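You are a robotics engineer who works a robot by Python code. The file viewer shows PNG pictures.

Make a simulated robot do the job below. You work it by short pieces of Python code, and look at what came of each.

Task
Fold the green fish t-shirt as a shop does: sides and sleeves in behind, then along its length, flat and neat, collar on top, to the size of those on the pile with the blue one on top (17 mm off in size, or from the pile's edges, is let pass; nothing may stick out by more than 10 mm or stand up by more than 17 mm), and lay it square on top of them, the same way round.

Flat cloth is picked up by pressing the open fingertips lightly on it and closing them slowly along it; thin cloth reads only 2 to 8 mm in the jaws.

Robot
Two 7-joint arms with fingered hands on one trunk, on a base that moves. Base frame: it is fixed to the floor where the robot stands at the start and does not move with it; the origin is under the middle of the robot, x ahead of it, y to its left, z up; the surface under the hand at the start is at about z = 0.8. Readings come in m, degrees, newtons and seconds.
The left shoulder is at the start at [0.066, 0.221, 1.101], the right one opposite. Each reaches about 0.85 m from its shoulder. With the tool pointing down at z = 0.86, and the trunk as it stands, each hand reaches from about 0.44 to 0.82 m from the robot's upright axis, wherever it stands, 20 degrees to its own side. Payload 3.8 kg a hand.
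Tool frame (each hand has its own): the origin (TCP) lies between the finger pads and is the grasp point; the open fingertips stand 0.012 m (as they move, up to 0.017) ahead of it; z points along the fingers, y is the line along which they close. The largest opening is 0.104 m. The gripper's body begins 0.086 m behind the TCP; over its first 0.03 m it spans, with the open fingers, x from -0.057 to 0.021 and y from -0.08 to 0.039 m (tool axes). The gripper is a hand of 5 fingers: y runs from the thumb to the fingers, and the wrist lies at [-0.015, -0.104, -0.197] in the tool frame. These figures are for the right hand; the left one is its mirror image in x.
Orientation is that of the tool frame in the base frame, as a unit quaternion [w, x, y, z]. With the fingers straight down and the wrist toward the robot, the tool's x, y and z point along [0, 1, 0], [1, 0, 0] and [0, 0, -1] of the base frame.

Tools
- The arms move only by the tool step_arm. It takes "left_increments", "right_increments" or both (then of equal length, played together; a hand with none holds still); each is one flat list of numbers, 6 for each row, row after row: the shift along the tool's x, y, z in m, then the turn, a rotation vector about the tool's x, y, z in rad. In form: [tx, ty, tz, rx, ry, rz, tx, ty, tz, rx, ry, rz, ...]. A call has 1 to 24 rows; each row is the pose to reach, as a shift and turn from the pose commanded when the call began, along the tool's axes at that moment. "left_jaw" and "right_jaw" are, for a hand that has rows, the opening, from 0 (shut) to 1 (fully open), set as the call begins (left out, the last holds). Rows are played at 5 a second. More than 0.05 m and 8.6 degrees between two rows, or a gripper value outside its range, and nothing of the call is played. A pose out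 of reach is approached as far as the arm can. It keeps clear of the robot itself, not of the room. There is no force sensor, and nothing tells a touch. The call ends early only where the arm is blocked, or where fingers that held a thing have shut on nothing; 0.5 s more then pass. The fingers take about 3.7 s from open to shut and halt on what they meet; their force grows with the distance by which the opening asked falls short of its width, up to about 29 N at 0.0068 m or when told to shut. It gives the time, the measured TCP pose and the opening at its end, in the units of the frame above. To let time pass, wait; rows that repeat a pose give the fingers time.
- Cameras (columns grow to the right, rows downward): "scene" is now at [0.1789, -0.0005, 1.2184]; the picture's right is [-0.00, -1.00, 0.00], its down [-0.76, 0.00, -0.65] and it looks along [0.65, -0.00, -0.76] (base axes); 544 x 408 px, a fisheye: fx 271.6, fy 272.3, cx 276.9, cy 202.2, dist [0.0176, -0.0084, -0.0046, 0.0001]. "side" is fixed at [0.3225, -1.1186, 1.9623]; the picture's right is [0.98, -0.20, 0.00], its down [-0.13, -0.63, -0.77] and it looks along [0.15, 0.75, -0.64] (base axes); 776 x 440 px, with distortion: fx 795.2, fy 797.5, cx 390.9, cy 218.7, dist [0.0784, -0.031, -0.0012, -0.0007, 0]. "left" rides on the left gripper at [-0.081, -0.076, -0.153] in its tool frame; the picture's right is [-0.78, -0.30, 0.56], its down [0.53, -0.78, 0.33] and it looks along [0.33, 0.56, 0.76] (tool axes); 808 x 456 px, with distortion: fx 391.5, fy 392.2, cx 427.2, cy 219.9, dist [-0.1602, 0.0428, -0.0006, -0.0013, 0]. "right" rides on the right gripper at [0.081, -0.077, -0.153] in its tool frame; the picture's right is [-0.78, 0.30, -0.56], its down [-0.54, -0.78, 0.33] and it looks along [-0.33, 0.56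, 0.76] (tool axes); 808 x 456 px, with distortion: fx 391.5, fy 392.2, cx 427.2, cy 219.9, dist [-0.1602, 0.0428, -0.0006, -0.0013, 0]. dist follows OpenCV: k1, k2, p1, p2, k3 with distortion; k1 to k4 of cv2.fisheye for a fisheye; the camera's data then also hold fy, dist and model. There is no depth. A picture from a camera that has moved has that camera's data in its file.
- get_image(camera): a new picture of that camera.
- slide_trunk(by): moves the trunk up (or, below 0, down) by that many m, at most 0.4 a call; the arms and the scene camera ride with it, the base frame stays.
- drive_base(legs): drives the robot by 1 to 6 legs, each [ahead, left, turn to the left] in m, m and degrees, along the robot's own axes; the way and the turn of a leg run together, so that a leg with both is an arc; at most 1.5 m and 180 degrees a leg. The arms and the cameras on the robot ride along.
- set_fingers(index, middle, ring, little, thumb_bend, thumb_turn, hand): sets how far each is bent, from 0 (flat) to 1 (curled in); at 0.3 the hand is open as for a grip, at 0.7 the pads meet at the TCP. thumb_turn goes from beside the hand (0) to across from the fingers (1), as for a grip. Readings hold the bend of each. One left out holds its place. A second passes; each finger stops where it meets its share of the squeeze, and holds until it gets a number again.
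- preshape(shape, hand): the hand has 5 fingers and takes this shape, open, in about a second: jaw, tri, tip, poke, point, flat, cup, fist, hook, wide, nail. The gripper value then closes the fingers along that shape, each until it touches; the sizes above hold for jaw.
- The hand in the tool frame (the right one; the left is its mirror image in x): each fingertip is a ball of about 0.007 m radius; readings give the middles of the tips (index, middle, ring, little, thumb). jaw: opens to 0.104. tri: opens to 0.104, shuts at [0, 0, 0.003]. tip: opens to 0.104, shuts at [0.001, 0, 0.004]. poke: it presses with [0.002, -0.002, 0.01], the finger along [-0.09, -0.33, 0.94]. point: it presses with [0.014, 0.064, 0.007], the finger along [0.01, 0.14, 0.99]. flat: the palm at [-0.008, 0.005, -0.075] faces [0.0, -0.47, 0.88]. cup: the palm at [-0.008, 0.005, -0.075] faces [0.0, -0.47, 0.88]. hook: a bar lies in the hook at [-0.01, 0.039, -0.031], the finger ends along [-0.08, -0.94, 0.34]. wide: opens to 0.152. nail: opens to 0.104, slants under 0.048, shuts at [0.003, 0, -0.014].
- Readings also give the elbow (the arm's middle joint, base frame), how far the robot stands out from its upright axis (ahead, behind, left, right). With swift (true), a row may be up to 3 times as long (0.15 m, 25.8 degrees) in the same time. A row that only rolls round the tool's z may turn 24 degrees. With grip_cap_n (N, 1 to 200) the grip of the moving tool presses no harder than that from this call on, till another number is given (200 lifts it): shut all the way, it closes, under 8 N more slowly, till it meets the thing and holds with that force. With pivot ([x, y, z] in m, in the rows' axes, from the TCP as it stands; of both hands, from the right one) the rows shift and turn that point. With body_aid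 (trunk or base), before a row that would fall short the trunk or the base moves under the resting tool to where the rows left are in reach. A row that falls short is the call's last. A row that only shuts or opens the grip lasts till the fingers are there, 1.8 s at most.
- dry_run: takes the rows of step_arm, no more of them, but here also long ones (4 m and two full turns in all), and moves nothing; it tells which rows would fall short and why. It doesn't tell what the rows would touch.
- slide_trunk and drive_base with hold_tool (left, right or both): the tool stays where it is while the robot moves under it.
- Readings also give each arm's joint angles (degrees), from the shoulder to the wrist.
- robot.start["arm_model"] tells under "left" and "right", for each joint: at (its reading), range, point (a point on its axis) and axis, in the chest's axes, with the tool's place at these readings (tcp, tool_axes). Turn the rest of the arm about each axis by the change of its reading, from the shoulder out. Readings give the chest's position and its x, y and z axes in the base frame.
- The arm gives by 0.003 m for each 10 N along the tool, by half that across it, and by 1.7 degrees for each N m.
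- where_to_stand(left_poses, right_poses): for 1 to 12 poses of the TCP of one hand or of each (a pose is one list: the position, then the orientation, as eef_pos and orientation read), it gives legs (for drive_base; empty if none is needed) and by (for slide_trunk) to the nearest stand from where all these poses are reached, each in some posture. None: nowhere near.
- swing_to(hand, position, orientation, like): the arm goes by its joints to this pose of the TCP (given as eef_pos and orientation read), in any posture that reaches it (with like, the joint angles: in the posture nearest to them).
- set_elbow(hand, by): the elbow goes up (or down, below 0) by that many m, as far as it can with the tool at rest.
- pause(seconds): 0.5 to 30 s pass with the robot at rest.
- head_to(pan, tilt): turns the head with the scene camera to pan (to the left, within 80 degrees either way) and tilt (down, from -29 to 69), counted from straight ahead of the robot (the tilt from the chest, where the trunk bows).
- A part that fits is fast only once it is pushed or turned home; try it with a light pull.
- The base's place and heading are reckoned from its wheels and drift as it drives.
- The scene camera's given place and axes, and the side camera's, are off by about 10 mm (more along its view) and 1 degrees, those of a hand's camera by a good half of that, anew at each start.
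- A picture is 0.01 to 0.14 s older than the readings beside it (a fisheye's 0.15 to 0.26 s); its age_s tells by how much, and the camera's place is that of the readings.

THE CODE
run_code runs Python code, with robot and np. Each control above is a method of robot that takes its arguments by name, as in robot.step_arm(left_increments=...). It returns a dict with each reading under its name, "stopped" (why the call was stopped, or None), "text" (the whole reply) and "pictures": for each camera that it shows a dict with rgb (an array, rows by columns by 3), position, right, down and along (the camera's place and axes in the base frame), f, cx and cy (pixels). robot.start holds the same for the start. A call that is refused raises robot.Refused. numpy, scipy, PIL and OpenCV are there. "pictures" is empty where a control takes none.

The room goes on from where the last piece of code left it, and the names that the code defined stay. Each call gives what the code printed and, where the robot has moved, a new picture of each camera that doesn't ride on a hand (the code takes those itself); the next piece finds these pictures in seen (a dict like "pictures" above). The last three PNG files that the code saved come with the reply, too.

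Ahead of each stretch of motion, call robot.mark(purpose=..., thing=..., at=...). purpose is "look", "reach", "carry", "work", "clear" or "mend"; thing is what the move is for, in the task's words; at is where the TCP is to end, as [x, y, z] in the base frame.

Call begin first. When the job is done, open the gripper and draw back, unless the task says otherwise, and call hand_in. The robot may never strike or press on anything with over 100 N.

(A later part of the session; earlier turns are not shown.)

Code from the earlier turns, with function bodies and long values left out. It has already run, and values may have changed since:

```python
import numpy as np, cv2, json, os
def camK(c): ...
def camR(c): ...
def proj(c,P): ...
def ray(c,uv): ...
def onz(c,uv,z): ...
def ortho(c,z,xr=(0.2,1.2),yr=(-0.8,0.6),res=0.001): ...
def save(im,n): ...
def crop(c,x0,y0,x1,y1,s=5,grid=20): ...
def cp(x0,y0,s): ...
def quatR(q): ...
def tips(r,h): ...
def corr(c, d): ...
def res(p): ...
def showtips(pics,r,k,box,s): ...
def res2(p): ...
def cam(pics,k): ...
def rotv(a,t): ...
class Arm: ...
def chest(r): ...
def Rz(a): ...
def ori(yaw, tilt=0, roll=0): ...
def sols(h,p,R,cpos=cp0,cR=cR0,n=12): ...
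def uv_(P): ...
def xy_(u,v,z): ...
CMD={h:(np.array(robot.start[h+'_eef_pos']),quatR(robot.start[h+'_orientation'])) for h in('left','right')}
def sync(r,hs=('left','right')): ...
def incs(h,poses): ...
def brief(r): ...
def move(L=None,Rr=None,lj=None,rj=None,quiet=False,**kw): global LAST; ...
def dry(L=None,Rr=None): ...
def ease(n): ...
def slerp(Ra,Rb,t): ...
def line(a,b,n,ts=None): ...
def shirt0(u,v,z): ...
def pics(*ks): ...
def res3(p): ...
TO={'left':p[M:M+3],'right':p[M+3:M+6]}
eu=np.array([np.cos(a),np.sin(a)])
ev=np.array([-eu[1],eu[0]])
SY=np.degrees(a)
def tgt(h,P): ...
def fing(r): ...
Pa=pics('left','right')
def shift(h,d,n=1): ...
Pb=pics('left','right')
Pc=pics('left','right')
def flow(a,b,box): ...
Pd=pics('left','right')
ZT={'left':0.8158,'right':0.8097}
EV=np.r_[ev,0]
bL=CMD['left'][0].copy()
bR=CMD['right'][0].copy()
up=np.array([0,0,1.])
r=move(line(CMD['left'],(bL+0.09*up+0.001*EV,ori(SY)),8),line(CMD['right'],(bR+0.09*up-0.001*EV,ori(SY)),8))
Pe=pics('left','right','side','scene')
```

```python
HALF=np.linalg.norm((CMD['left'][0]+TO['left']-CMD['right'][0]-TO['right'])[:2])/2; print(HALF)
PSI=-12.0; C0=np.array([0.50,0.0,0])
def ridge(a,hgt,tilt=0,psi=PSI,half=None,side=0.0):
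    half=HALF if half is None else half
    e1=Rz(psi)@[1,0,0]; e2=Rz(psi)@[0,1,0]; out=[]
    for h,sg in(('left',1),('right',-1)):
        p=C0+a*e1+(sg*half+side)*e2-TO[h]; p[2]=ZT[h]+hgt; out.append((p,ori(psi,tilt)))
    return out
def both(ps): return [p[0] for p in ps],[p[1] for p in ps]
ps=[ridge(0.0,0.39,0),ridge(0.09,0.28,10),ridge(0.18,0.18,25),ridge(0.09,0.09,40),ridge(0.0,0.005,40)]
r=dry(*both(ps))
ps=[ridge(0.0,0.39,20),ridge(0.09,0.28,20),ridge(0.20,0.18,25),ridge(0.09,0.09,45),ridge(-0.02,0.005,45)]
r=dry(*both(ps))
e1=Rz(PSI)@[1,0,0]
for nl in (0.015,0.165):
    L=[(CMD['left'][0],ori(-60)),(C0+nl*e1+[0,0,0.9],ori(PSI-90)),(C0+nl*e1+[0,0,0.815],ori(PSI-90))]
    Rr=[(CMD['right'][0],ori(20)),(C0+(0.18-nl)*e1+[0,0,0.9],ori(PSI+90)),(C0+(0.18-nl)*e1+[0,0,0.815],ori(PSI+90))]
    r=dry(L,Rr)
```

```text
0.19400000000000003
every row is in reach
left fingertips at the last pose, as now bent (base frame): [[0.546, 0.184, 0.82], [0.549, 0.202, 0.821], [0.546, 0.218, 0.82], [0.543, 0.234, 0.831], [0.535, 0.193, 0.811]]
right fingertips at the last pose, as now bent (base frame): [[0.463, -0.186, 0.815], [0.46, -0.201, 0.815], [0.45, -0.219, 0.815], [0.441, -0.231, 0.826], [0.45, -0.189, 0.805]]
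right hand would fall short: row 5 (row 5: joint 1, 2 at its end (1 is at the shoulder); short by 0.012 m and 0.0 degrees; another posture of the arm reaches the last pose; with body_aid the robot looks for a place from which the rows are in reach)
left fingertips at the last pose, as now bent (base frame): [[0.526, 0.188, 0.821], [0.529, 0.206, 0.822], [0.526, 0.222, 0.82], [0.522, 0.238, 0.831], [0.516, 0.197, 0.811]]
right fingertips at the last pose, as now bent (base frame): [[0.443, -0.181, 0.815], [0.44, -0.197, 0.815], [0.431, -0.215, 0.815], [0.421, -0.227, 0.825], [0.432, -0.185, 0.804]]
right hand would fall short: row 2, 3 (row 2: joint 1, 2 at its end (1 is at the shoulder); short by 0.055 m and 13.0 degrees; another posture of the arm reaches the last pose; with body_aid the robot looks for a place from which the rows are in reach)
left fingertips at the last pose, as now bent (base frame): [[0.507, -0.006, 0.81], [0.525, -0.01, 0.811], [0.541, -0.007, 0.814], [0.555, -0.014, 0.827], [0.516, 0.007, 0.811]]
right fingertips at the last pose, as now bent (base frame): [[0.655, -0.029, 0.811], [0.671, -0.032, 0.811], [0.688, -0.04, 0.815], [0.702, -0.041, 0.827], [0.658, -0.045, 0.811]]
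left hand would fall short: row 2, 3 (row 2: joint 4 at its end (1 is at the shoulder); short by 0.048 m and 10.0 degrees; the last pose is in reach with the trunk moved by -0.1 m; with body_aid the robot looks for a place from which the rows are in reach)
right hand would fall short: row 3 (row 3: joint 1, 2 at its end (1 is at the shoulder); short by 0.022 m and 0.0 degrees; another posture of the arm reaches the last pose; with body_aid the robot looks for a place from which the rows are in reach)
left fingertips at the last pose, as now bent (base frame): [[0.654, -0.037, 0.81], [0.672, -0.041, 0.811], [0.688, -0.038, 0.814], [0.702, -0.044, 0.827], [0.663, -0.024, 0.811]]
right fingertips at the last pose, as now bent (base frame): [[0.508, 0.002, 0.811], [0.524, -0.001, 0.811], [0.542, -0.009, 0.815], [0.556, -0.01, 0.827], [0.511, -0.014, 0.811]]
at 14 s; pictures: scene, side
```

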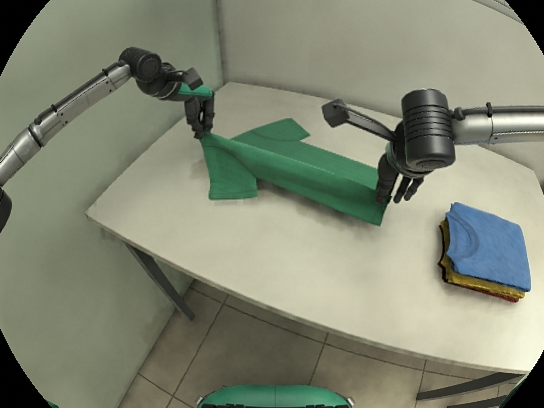

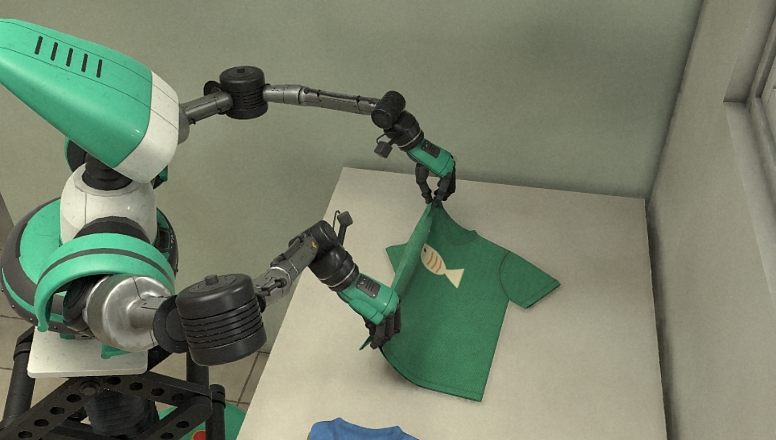

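```python
C0=np.array([0.51,0.0,0])
g=ridge(0.0,0.385,10)
r=move(line(CMD['left'],g[0],18),line(CMD['right'],g[1],18))
Pf=pics('left','right','side','scene')
def show(P,sidebox=(280,40,580,440),scbox=(100,20,450,330)):
    save(np.vstack([cv2.resize(P[h]['rgb'],None,fx=1.3,fy=1.3,interpolation=cv2.INTER_CUBIC) for h in('left','right')]),'a.png')
    save(crop(P['side'],*sidebox,3),'b.png'); save(crop(P['scene'],*scbox,3),'c.png')
show(Pf)
```

```text
t 17.7 stopped None
left uvz [0.4403 0.382  1.2013] err [ 0.  -0.4  0.5] [ 0.1  0.  -0.1] open 0.0 elbow [0.073 0.497 1.177] q [119.7, 51.8, -65.2, 98.6, 80.3, -88.7, 34.1]
right uvz [ 0.5037 -0.0038  1.1943] err [-0.   0.5 -0.4] [-0.1  0.  -0.2] open 0.0 elbow [ 0.3   -0.351  1.281] q [-9.7, 127.4, 63.6, 116.1, 94.5, -84.8, 68.3]
at 19 s; pictures: scene, side, a.png, b.png, c.png
```

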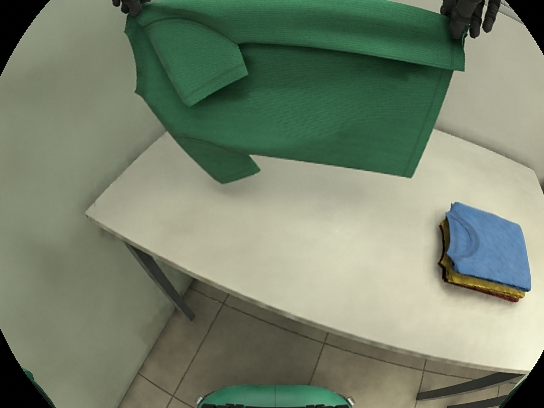

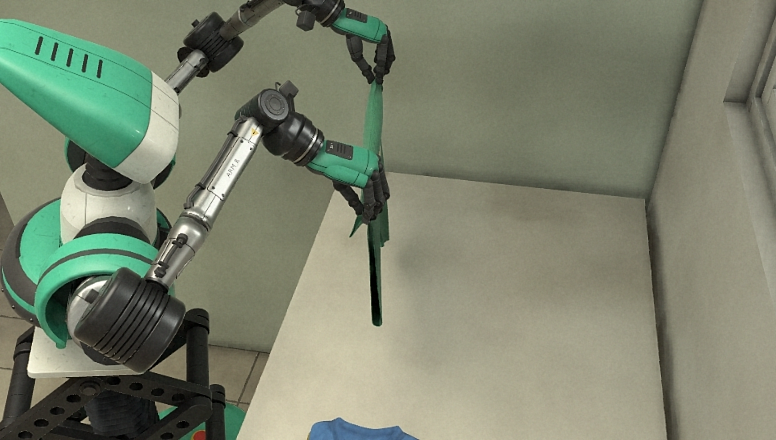

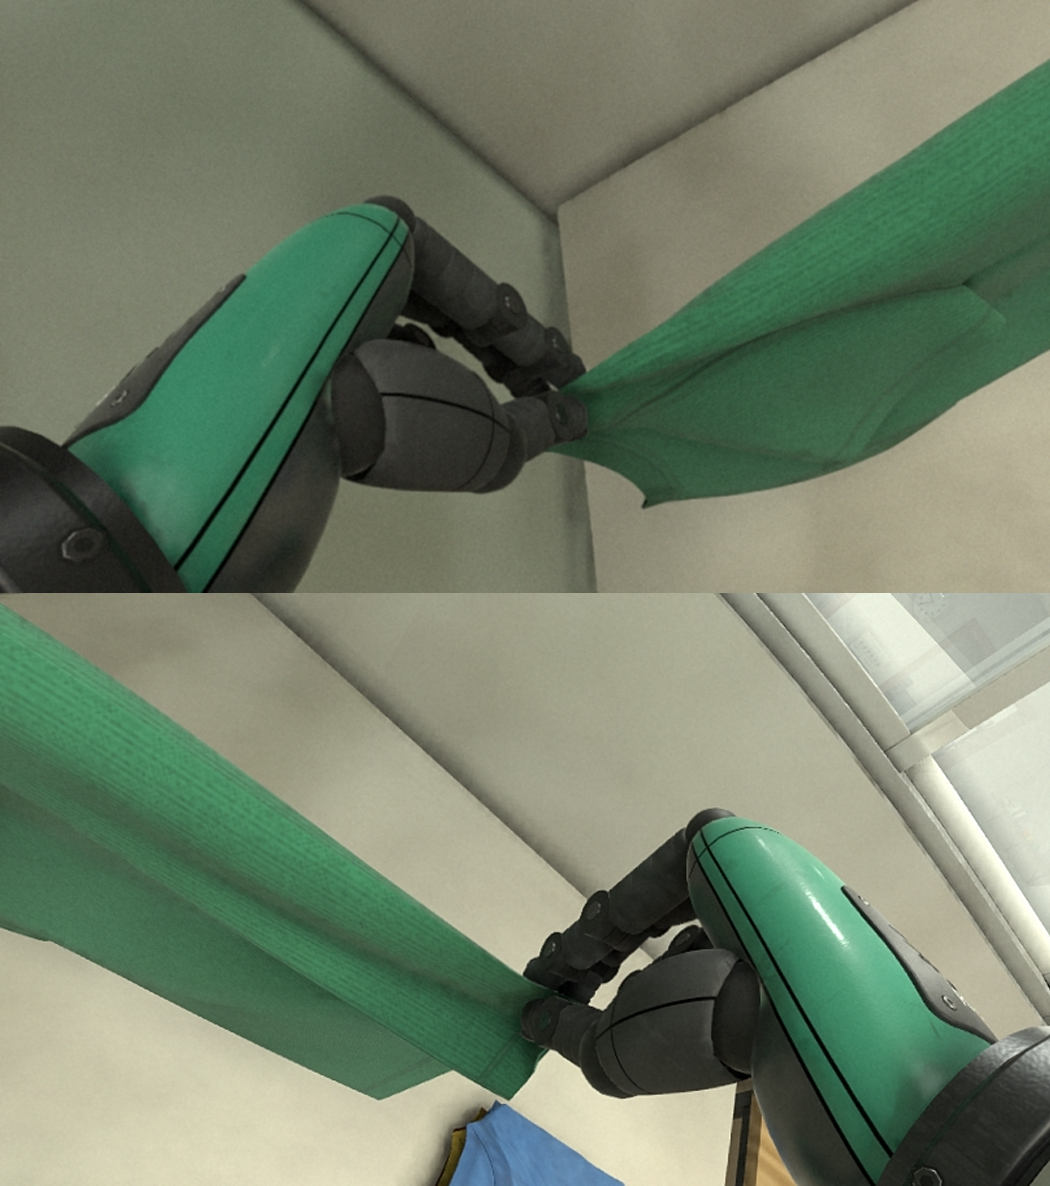

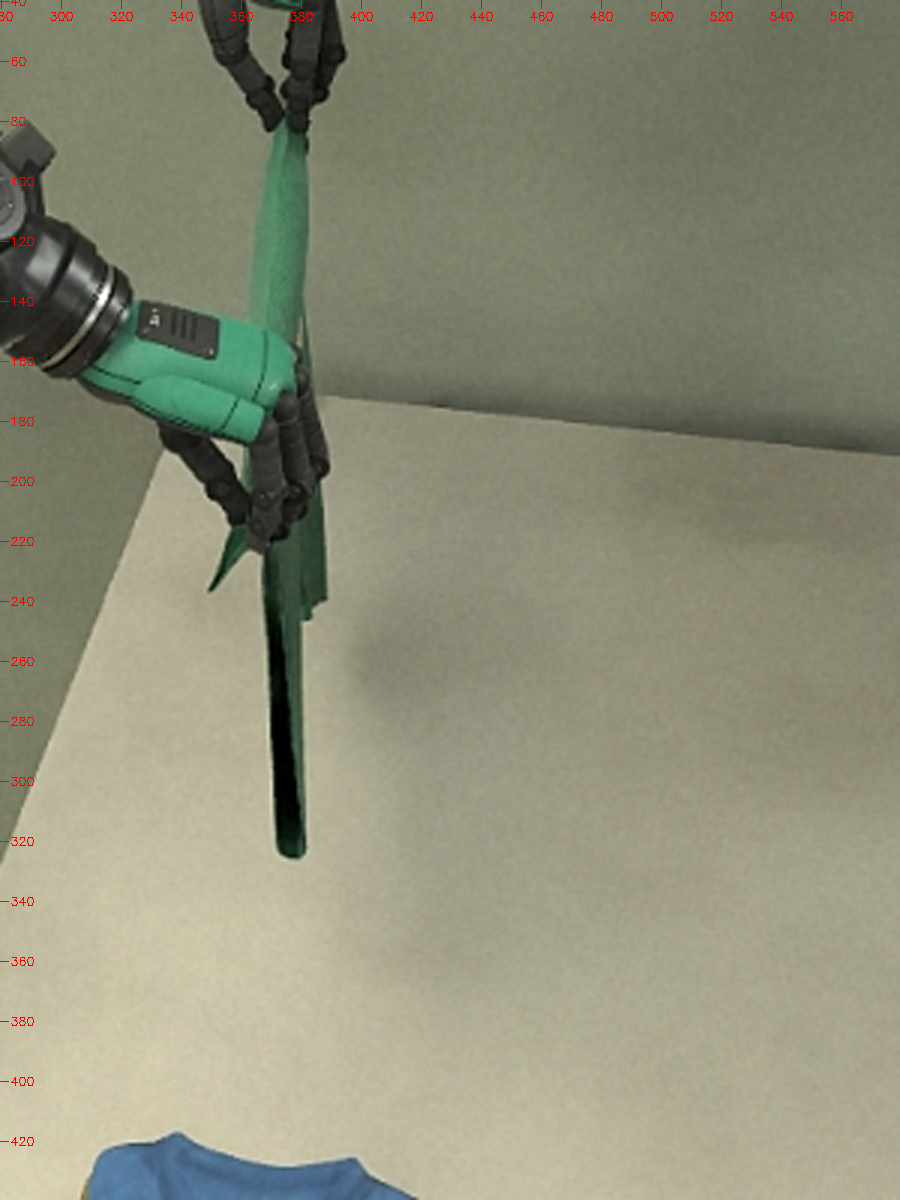

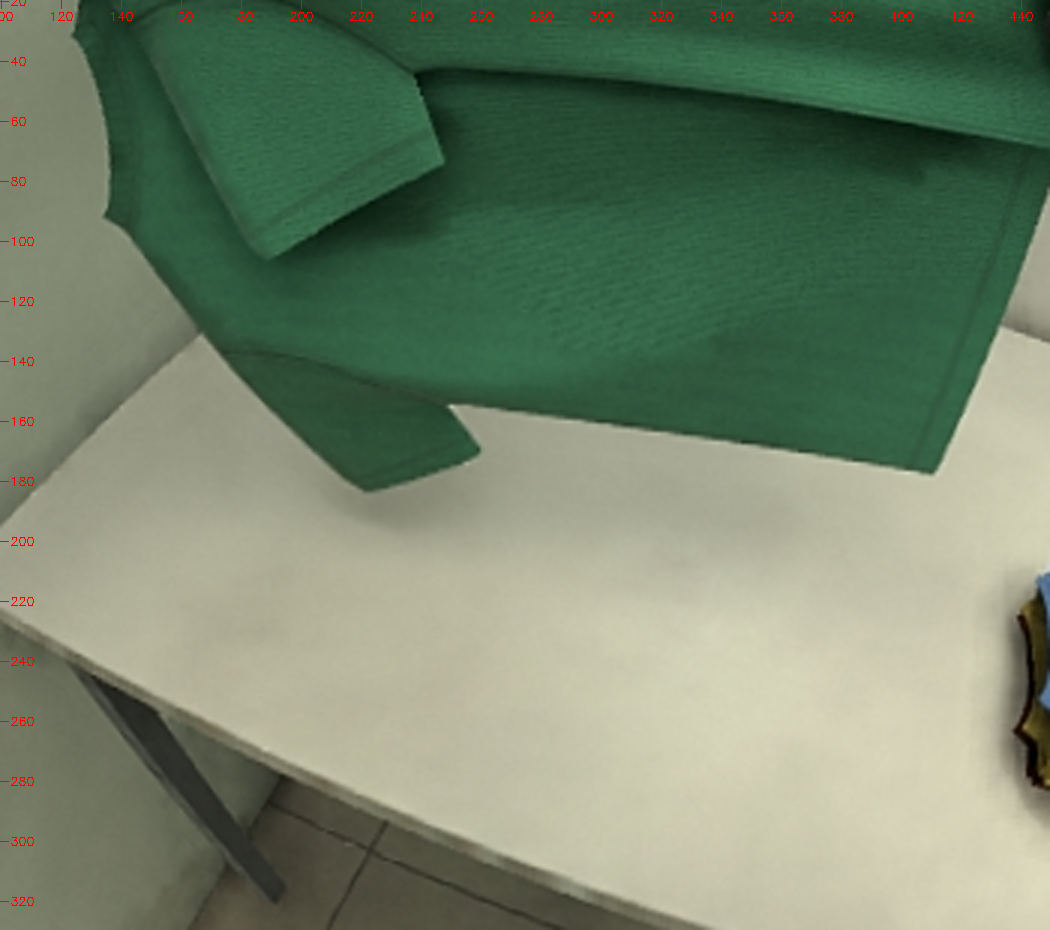

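```python
e1=Rz(PSI)@[1,0,0]; e2=Rz(PSI)@[0,1,0]
def st(P):
    P=np.asarray(P)-C0; return np.round(np.stack([P@e1,P@e2,P[...,2]-0.8],-1),4)
def tri(*cu):
    A_=np.zeros((3,3)); b=np.zeros(3); rs=[]
    for c,uv in cu:
        d=ray(c,uv)[0]; Pm=np.eye(3)-np.outer(d,d); A_+=Pm; b+=Pm@c['position']; rs.append((Pm,np.asarray(c['position'])))
    X=np.linalg.solve(A_,b); return X,max(np.linalg.norm(Pm@(X-p)) for Pm,p in rs)
def camt(P,k):
    c=cam(P,k)
    if k in TO: c['position']=c['position']+TO[k]
    return c
s3=cp(100,20,3); d3=cp(280,40,3)
for n,a,b in(('Btip',s3(368,492),d3(326,600)),('Bsl2',s3(482,450),d3(308,618)),('Bhem',s3(934,474),d3(294,857)),('Ahem',(464.5,71),d3(209,591))):
    X,e=tri((camt(Pf,'scene'),a),(camt(Pf,'side'),b)); print(n,st(X),round(e,4))
k13=cp(0,0,1.3)
for n,a,k,b in(('Atip',s3(270,259),'left',k13(843,457)),('Asl2',s3(444,162),'left',k13(1004,322)),('Apit',s3(415,73),'left',k13(966,285)),('col',s3(103,215),'left',k13(645,507)),('Bhem',s3(934,474),'right',k13(380,1100-593)),('Ahem',(464.5,71),'right',k13(510,1100-593))):
    X,e=tri((camt(Pf,'scene'),a),(camt(Pf,k),b)); print(n,st(X),round(e,4))
for h in TO: print(h,st(CMD[h][0]+TO[h]))
```

```text
Btip [0.0226 0.1194 0.0521] 0.0027
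Bsl2 [0.0124 0.0353 0.1121] 0.0014
Bhem [ 0.008  -0.2144  0.1542] 0.0024
Ahem [-0.0316 -0.2126  0.3528] 0.0011
Atip [-0.0258  0.124   0.2488] 0.0011
Asl2 [-0.0216  0.0368  0.2982] 0.0016
Apit [-0.0146  0.0491  0.3348] 0.0013
col [-0.0085  0.2323  0.2645] 0.0007
Bhem [ 0.0044 -0.2144  0.1546] 0.0005
Ahem [-0.0287 -0.2131  0.3508] 0.0018
left [-0.      0.194   0.3984]
right [-0.     -0.194   0.3969]
at 19 s; pictures: none, as the robot has not moved
```

```python
from scipy.interpolate import PchipInterpolator
def through(W,n,wts=None,flat=0.5):
    W=np.array(W,float); k=2 if wts is None else wts
    s=np.r_[0,np.cumsum(np.linalg.norm(np.diff(W[:,:k],axis=0),axis=1)+1e-4)]
    t=np.arange(1,n+1)/n; tt=flat*t+(1-flat)*(0.5-0.5*np.cos(np.pi*t))
    return PchipInterpolator(s,W)(tt*s[-1])
W=through([(0,0.385,10),(0.002,0.345,10),(0.025,0.32,10),(0.115,0.24,15),(0.205,0.16,22)],22,flat=0.3)
L,Rr=both([ridge(*w) for w in W]); dry(L,Rr)
robot.mark(purpose='work',thing='green fish t-shirt, lay the far side and sleeve down to go behind',at=[float(x) for x in Rr[-1][0]])
r=move(L,Rr)
Pg=pics('left','right','side','scene'); show(Pg,(300,120,600,440),(150,60,430,280))
```

```text
every row is in reach
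left fingertips at the last pose, as now bent (base frame): [[0.756, 0.141, 0.973], [0.759, 0.161, 0.972], [0.756, 0.176, 0.974], [0.757, 0.191, 0.987], [0.743, 0.151, 0.968]]
right fingertips at the last pose, as now bent (base frame): [[0.673, -0.228, 0.967], [0.67, -0.244, 0.968], [0.661, -0.261, 0.97], [0.655, -0.274, 0.982], [0.658, -0.231, 0.962]]
t 23.6 stopped None
left uvz [0.642  0.4178 0.9754] err [ 0.   0.4 -0.4] [0.1 0.1 0. ] open 0.0 elbow [0.15  0.466 1.081] q [95.1, 37.8, -77.5, 77.0, 51.5, -46.1, 37.5]
right uvz [0.7056 0.0313 0.9697] err [-0.   0.6  0. ] [ 0.  -0.1  0. ] open 0.0 elbow [ 0.392 -0.29   1.213] q [-43.1, 134.3, 47.3, 103.6, 45.6, -52.2, 91.7]
at 24 s; pictures: scene, side, a.png, b.png, c.png
```

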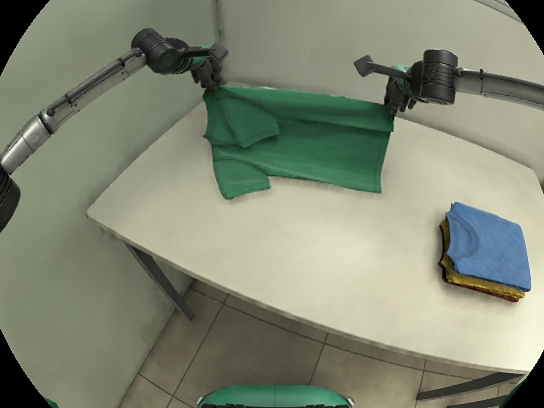

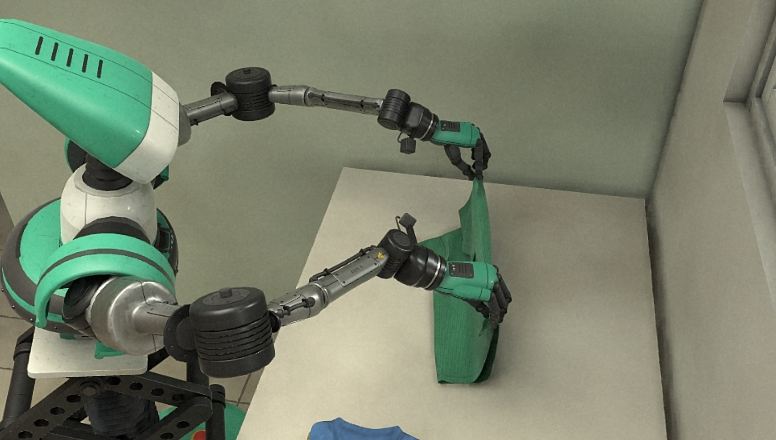

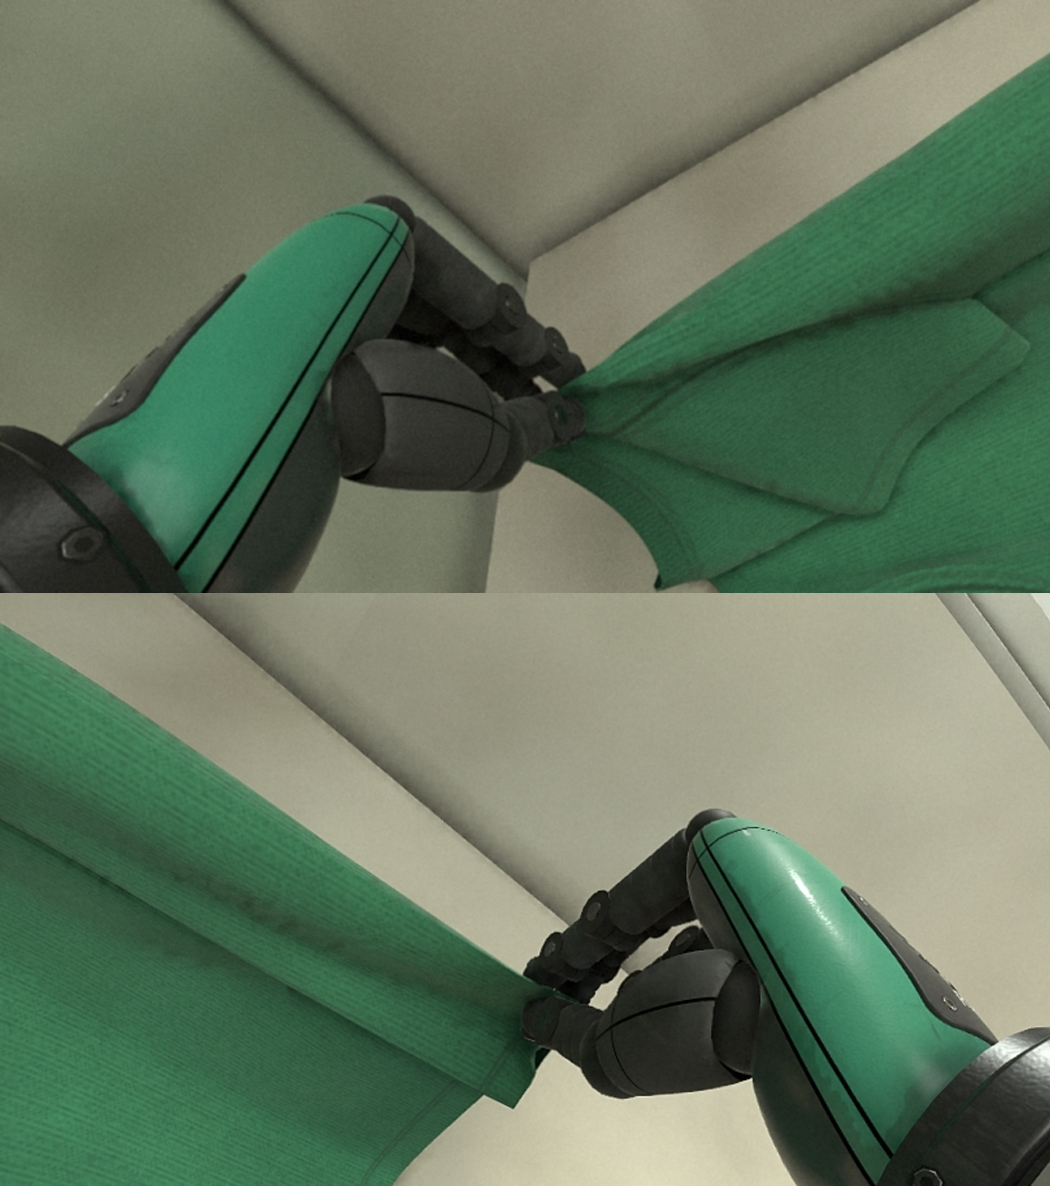

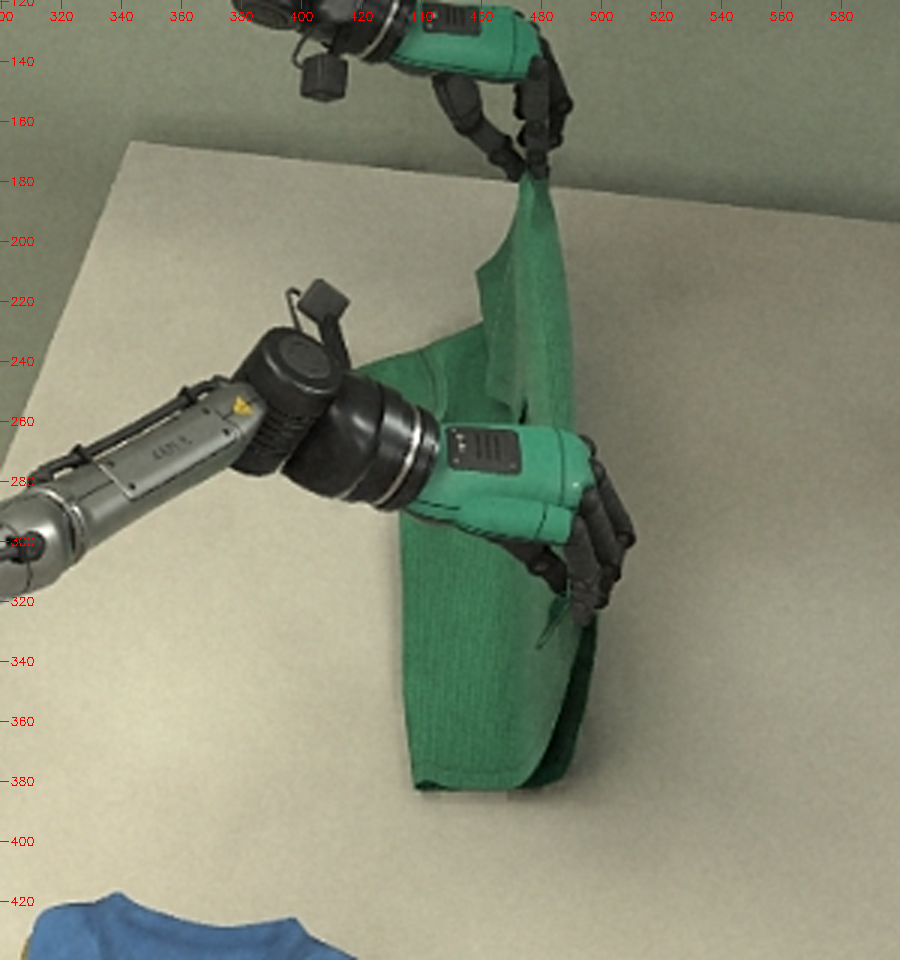

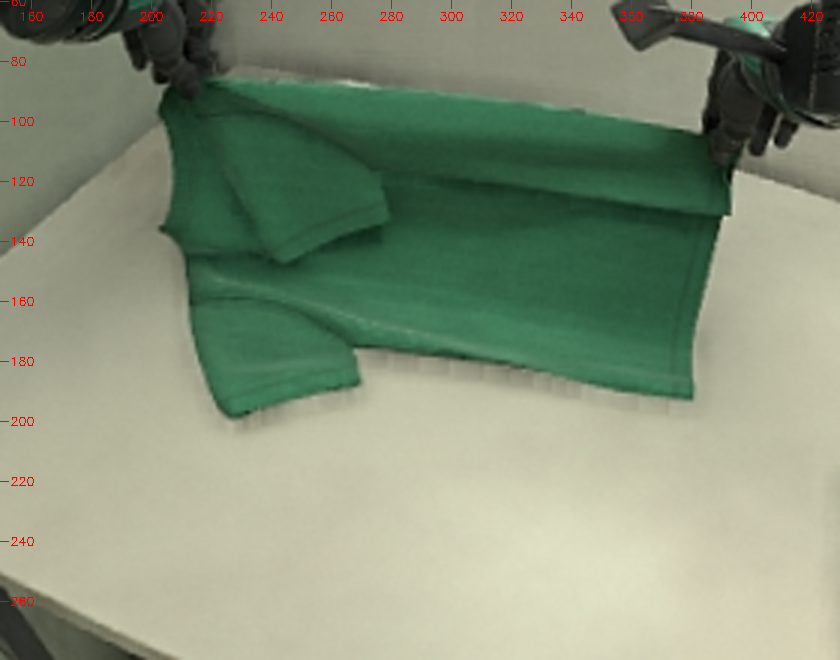

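```python
def orthoF(c,z,O,psi,ar,br,res=0.0005,grid=0.05):
    E1=Rz(psi)@[1,0,0]; E2=Rz(psi)@[0,1,0]
    As=np.arange(ar[1],ar[0],-res); Bs=np.arange(br[1],br[0],-res)
    P=np.array([O[0],O[1],z])+As[:,None,None]*E1+Bs[None,:,None]*E2
    uv=proj(c,P).astype(np.float32); im=np.ascontiguousarray(cv2.remap(c['rgb'],uv[...,0],uv[...,1],cv2.INTER_CUBIC))
    for x in np.arange(np.ceil(ar[0]/grid)*grid,ar[1],grid):
        r_=int(round((ar[1]-x)/res)); cv2.putText(im,f'{x:.2f}',(2,r_+4),0,0.45,(255,0,0),1)
        for y in np.arange(np.ceil(br[0]/grid)*grid,br[1],grid):
            cv2.drawMarker(im,(int(round((br[1]-y)/res)),r_),(255,0,0),cv2.MARKER_CROSS,7,1)
    for y in np.arange(np.ceil(br[0]/grid)*grid,br[1],grid):
        cv2.putText(im,f'{y:.2f}',(int(round((br[1]-y)/res))-16,12),0,0.45,(255,0,0),1)
    return im
save(orthoF(camt(Pg,'scene'),0.803,C0,PSI,(-0.06,0.3),(-0.3,0.3)),'a.png')
save(orthoF(camt(Pg,'side'),0.803,C0,PSI,(-0.06,0.3),(-0.3,0.3)),'b.png')
s3=cp(150,60,3); d3=cp(300,120,3)
print(st(onz(camt(Pg,'scene'),[s3(232,418),s3(360,385),s3(355,347),s3(693,399)],0.802)))
for n,a,k,b in(('Atip',s3(284,263),'left',k13(873,515)),('Asl2',s3(390,222),'left',k13(1028,349)),('Apit',s3(380,173),'left',k13(975,299)),('col',s3(159,229),'left',k13(660,588)),('col',s3(159,229),'side',d3(476,271)),('Bhem',s3(693,399),'side',d3(417,792)),('Ahem',s3(731,215),'right',k13(514,1108-593))):
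    X,e=tri((camt(Pg,'scene'),a),(camt(Pg,k),b)); print(n,st(X),round(e,4))
```

```text
[[ 0.0247  0.1154  0.002 ]
 [ 0.0757  0.0343  0.002 ]
 [ 0.1143  0.0474  0.002 ]
 [ 0.118  -0.2128  0.002 ]]
Atip [0.1785 0.1244 0.022 ] 0.0018
Asl2 [0.1925 0.0379 0.0655] 0.0006
Apit [0.2016 0.0489 0.1024] 0.0018
col [0.1773 0.2313 0.0448] 0.0001
col [0.1775 0.2312 0.0445] 0.0002
Bhem [ 0.1182 -0.213   0.0016] 0.0002
Ahem [ 0.1816 -0.2115  0.1264] 0.0012
at 24 s; pictures: a.png, b.png
```

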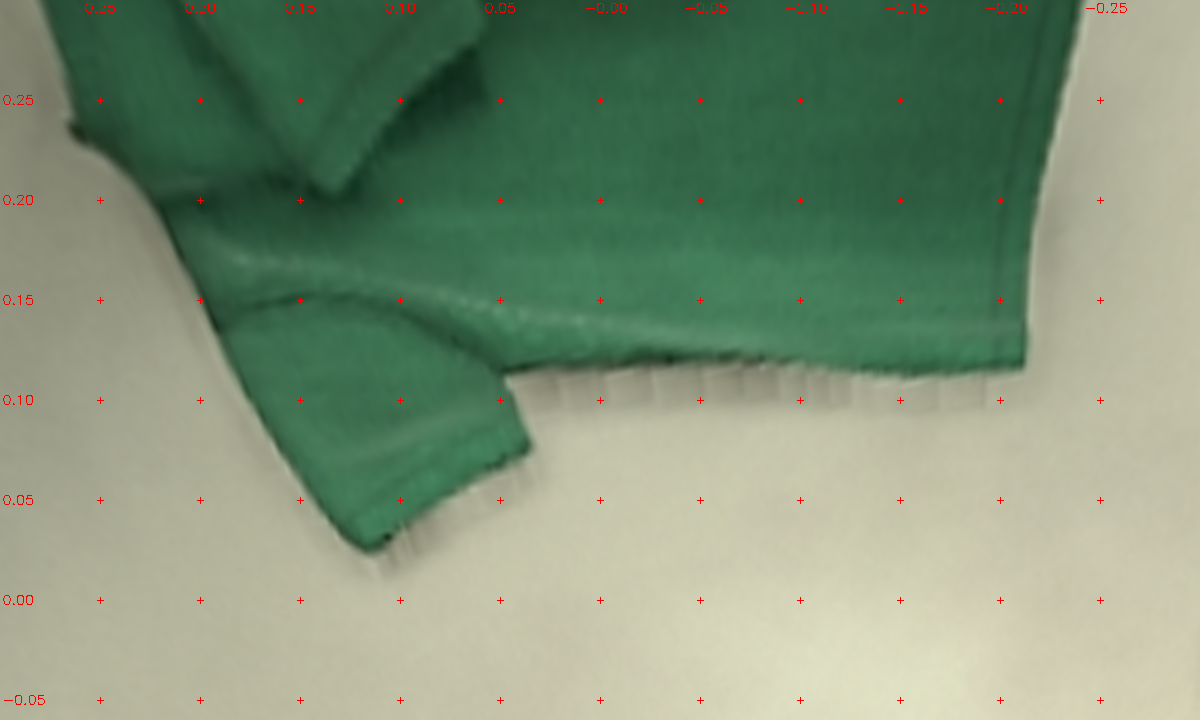

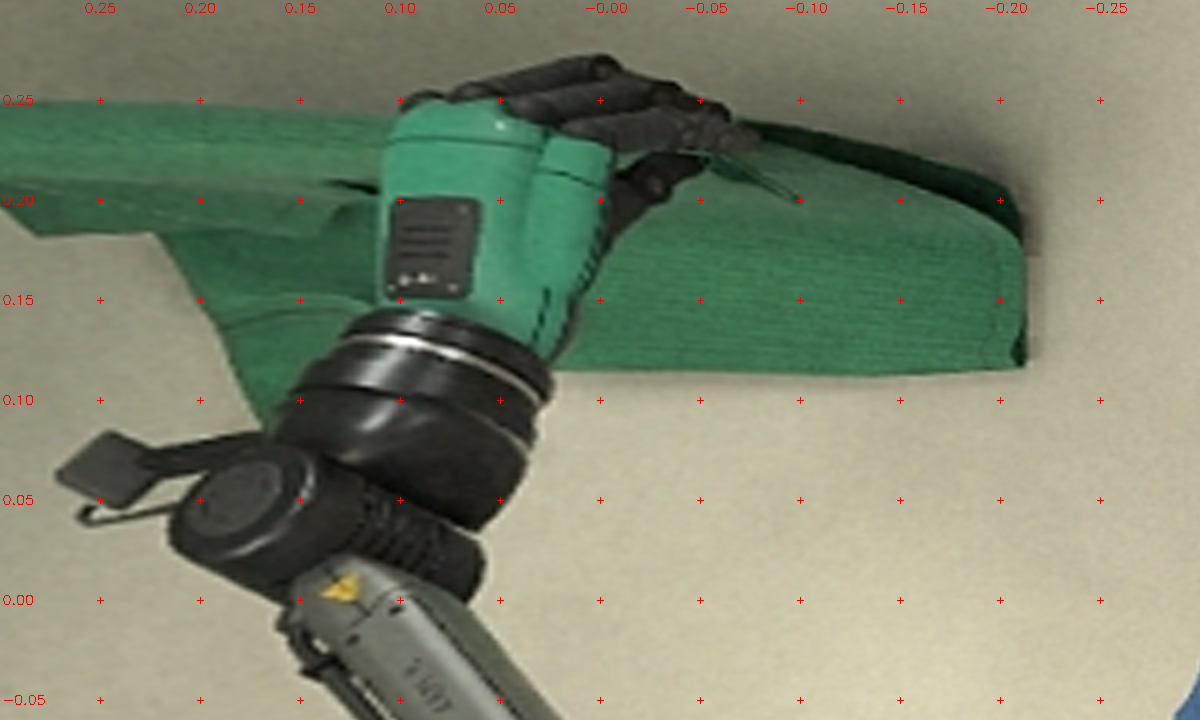

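```python
W=through([(0.205,0.16,22),(0.200,0.146,25),(0.185,0.130,30),(0.14,0.090,42),(0.10,0.057,52)],14,flat=0.3)
L,Rr=both([ridge(*w) for w in W]); L2,R2=both([ridge(*w) for w in [(0.087,0.04,53),(0.06,0.02,50),(0.024,0.005,45)]])
r=dry(L+L2,Rr+R2)
```

```text
every row is in reach
left fingertips at the last pose, as now bent (base frame): [[0.579, 0.178, 0.821], [0.583, 0.198, 0.82], [0.579, 0.213, 0.819], [0.575, 0.229, 0.831], [0.569, 0.188, 0.811]]
right fingertips at the last pose, as now bent (base frame): [[0.497, -0.191, 0.814], [0.493, -0.206, 0.815], [0.484, -0.224, 0.815], [0.474, -0.236, 0.825], [0.485, -0.194, 0.806]]
at 24 s; pictures: scene, side
```

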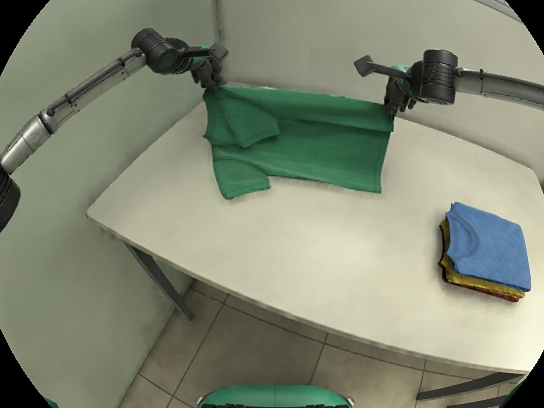

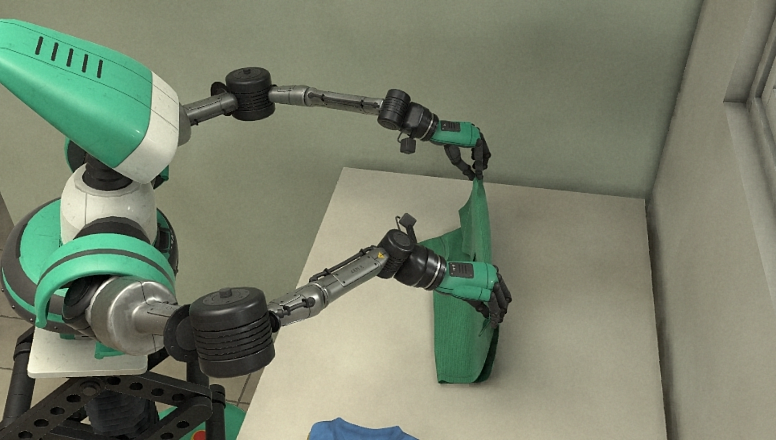

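```python
robot.mark(purpose='work',thing='green fish t-shirt, fold both sides and sleeves in behind',at=[float(x) for x in R2[-1][0]])
r=move(L,Rr)
Ph=pics('left','right','side','scene'); show(Ph,(300,150,540,420),(150,80,430,280))
```

```text
t 27.3 stopped None
left uvz [0.5378 0.3995 0.873 ] err [-0.8  0.4  0.2] [0.2 0.  0. ] open 0.0 elbow [0.013 0.487 0.963] q [49.5, 55.5, -60.2, 107.6, -37.3, -34.5, 99.1]
right uvz [0.6017 0.0132 0.8664] err [-0.5  0.6 -0.3] [-0.1  0.2  0.3] open 0.0 elbow [ 0.419 -0.277  1.134] q [-64.0, 135.8, 35.2, 124.5, -15.2, -92.2, 132.0]
at 28 s; pictures: scene, side, a.png, b.png, c.png
```

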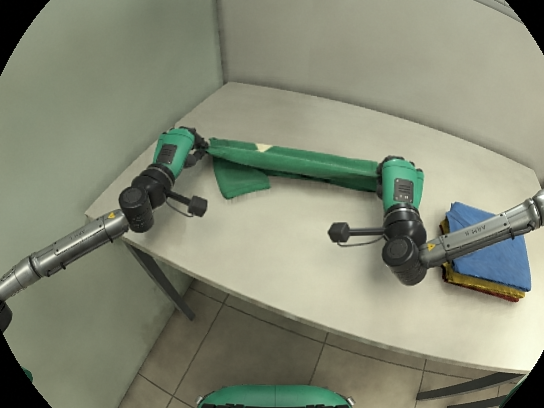

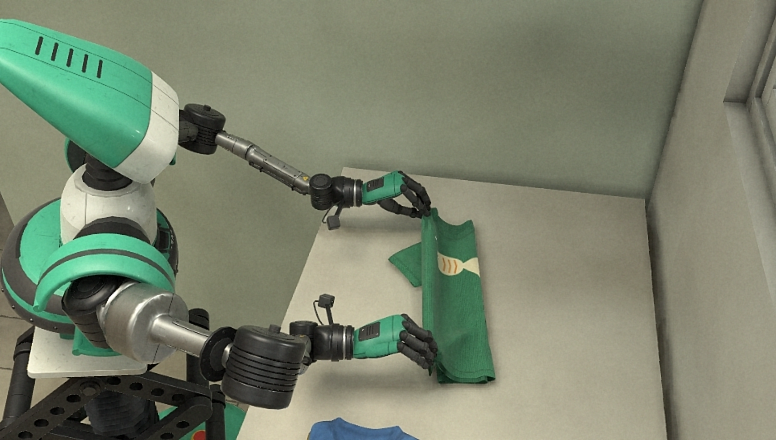

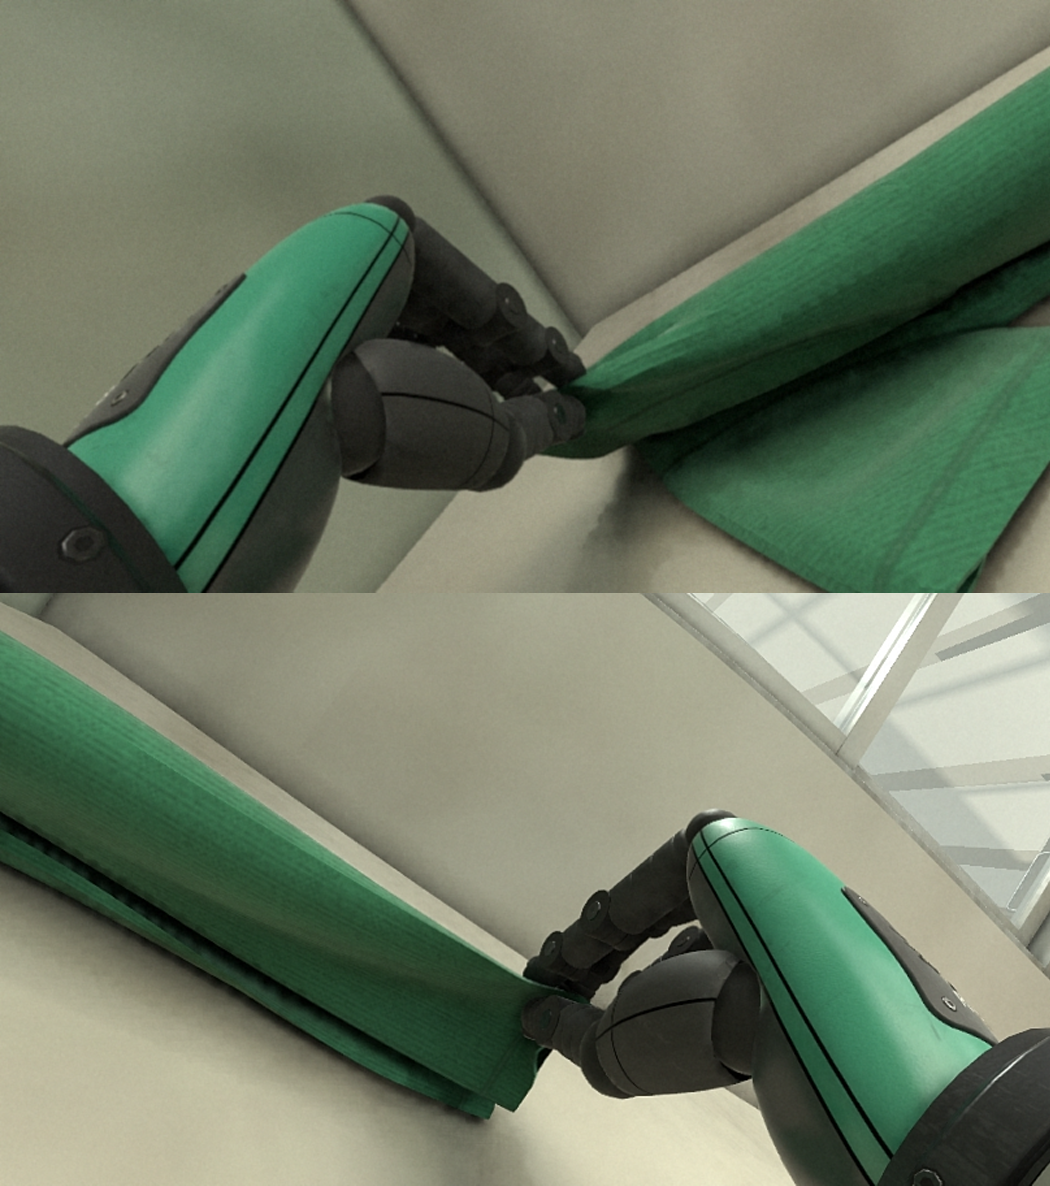

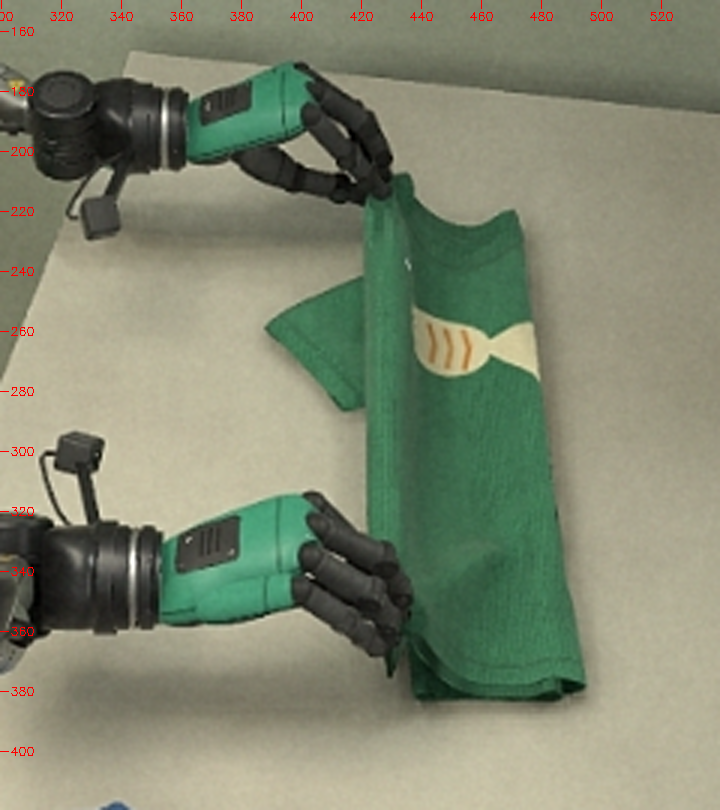

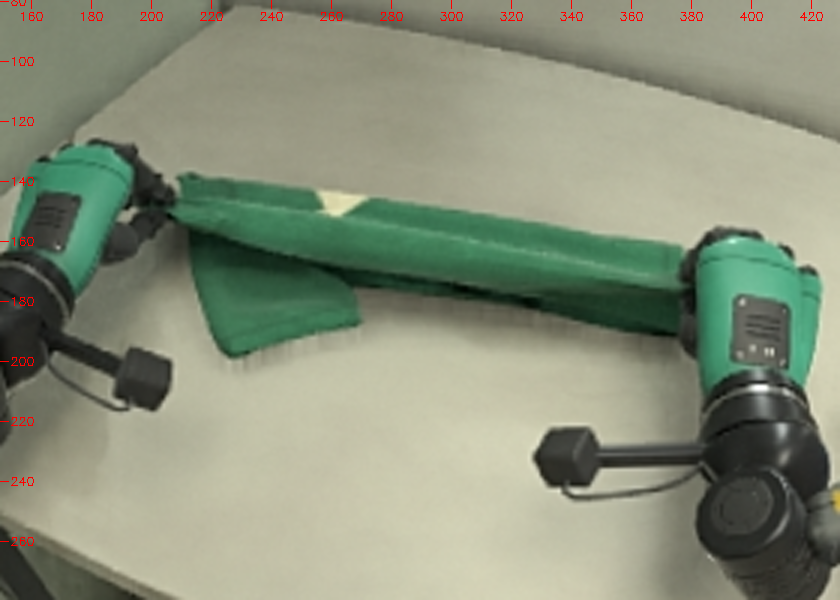

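```python
d3=cp(300,150,3)
X,e=tri((camt(Ph,'side'),d3(391,677)),(camt(Ph,'right'),k13(515,1112-593))); print('Ahem',st(X),e)
W=through([(0.10,0.057,52),(0.084,0.040,52),(0.058,0.021,49),(0.031,0.009,44)],10,flat=0.3)
L,Rr=both([ridge(*w) for w in W]); r=dry(L,Rr)
if 'short' not in r['text']:
    r=move(L,Rr)
    Pi=pics('left','right','side','scene'); show(Pi,(300,150,540,420),(150,80,430,280))
    save(np.vstack([orthoF(camt(Pi,k),0.808,C0,PSI,(-0.04,0.24),(-0.3,0.3)) for k in('scene','side')]),'c.png')
```

```text
Ahem [ 0.1008 -0.2097  0.0182] 0.001874299885214742
every row is in reach
left fingertips at the last pose, as now bent (base frame): [[0.586, 0.177, 0.825], [0.591, 0.196, 0.824], [0.586, 0.212, 0.823], [0.583, 0.228, 0.835], [0.577, 0.186, 0.816]]
right fingertips at the last pose, as now bent (base frame): [[0.505, -0.192, 0.819], [0.5, -0.208, 0.819], [0.491, -0.225, 0.819], [0.481, -0.237, 0.829], [0.492, -0.196, 0.81]]
t 30.0 stopped None
left uvz [0.4701 0.3877 0.8247] err [-0.5  0.2 -0.1] [-0.1 -0.1  0.1] open 0.0 elbow [-0.032  0.497  0.979] q [42.4, 64.4, -61.6, 117.7, -33.9, -38.2, 98.5]
right uvz [5.341e-01 8.000e-04 8.188e-01] err [-0.5 -0.1  0.1] [ 0.1 -0.1 -0. ] open 0.0 elbow [ 0.425 -0.257  1.124] q [-66.5, 140.0, 30.5, 131.7, -11.1, -99.3, 136.8]
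at 30 s; pictures: scene, side, a.png, b.png, c.png
```

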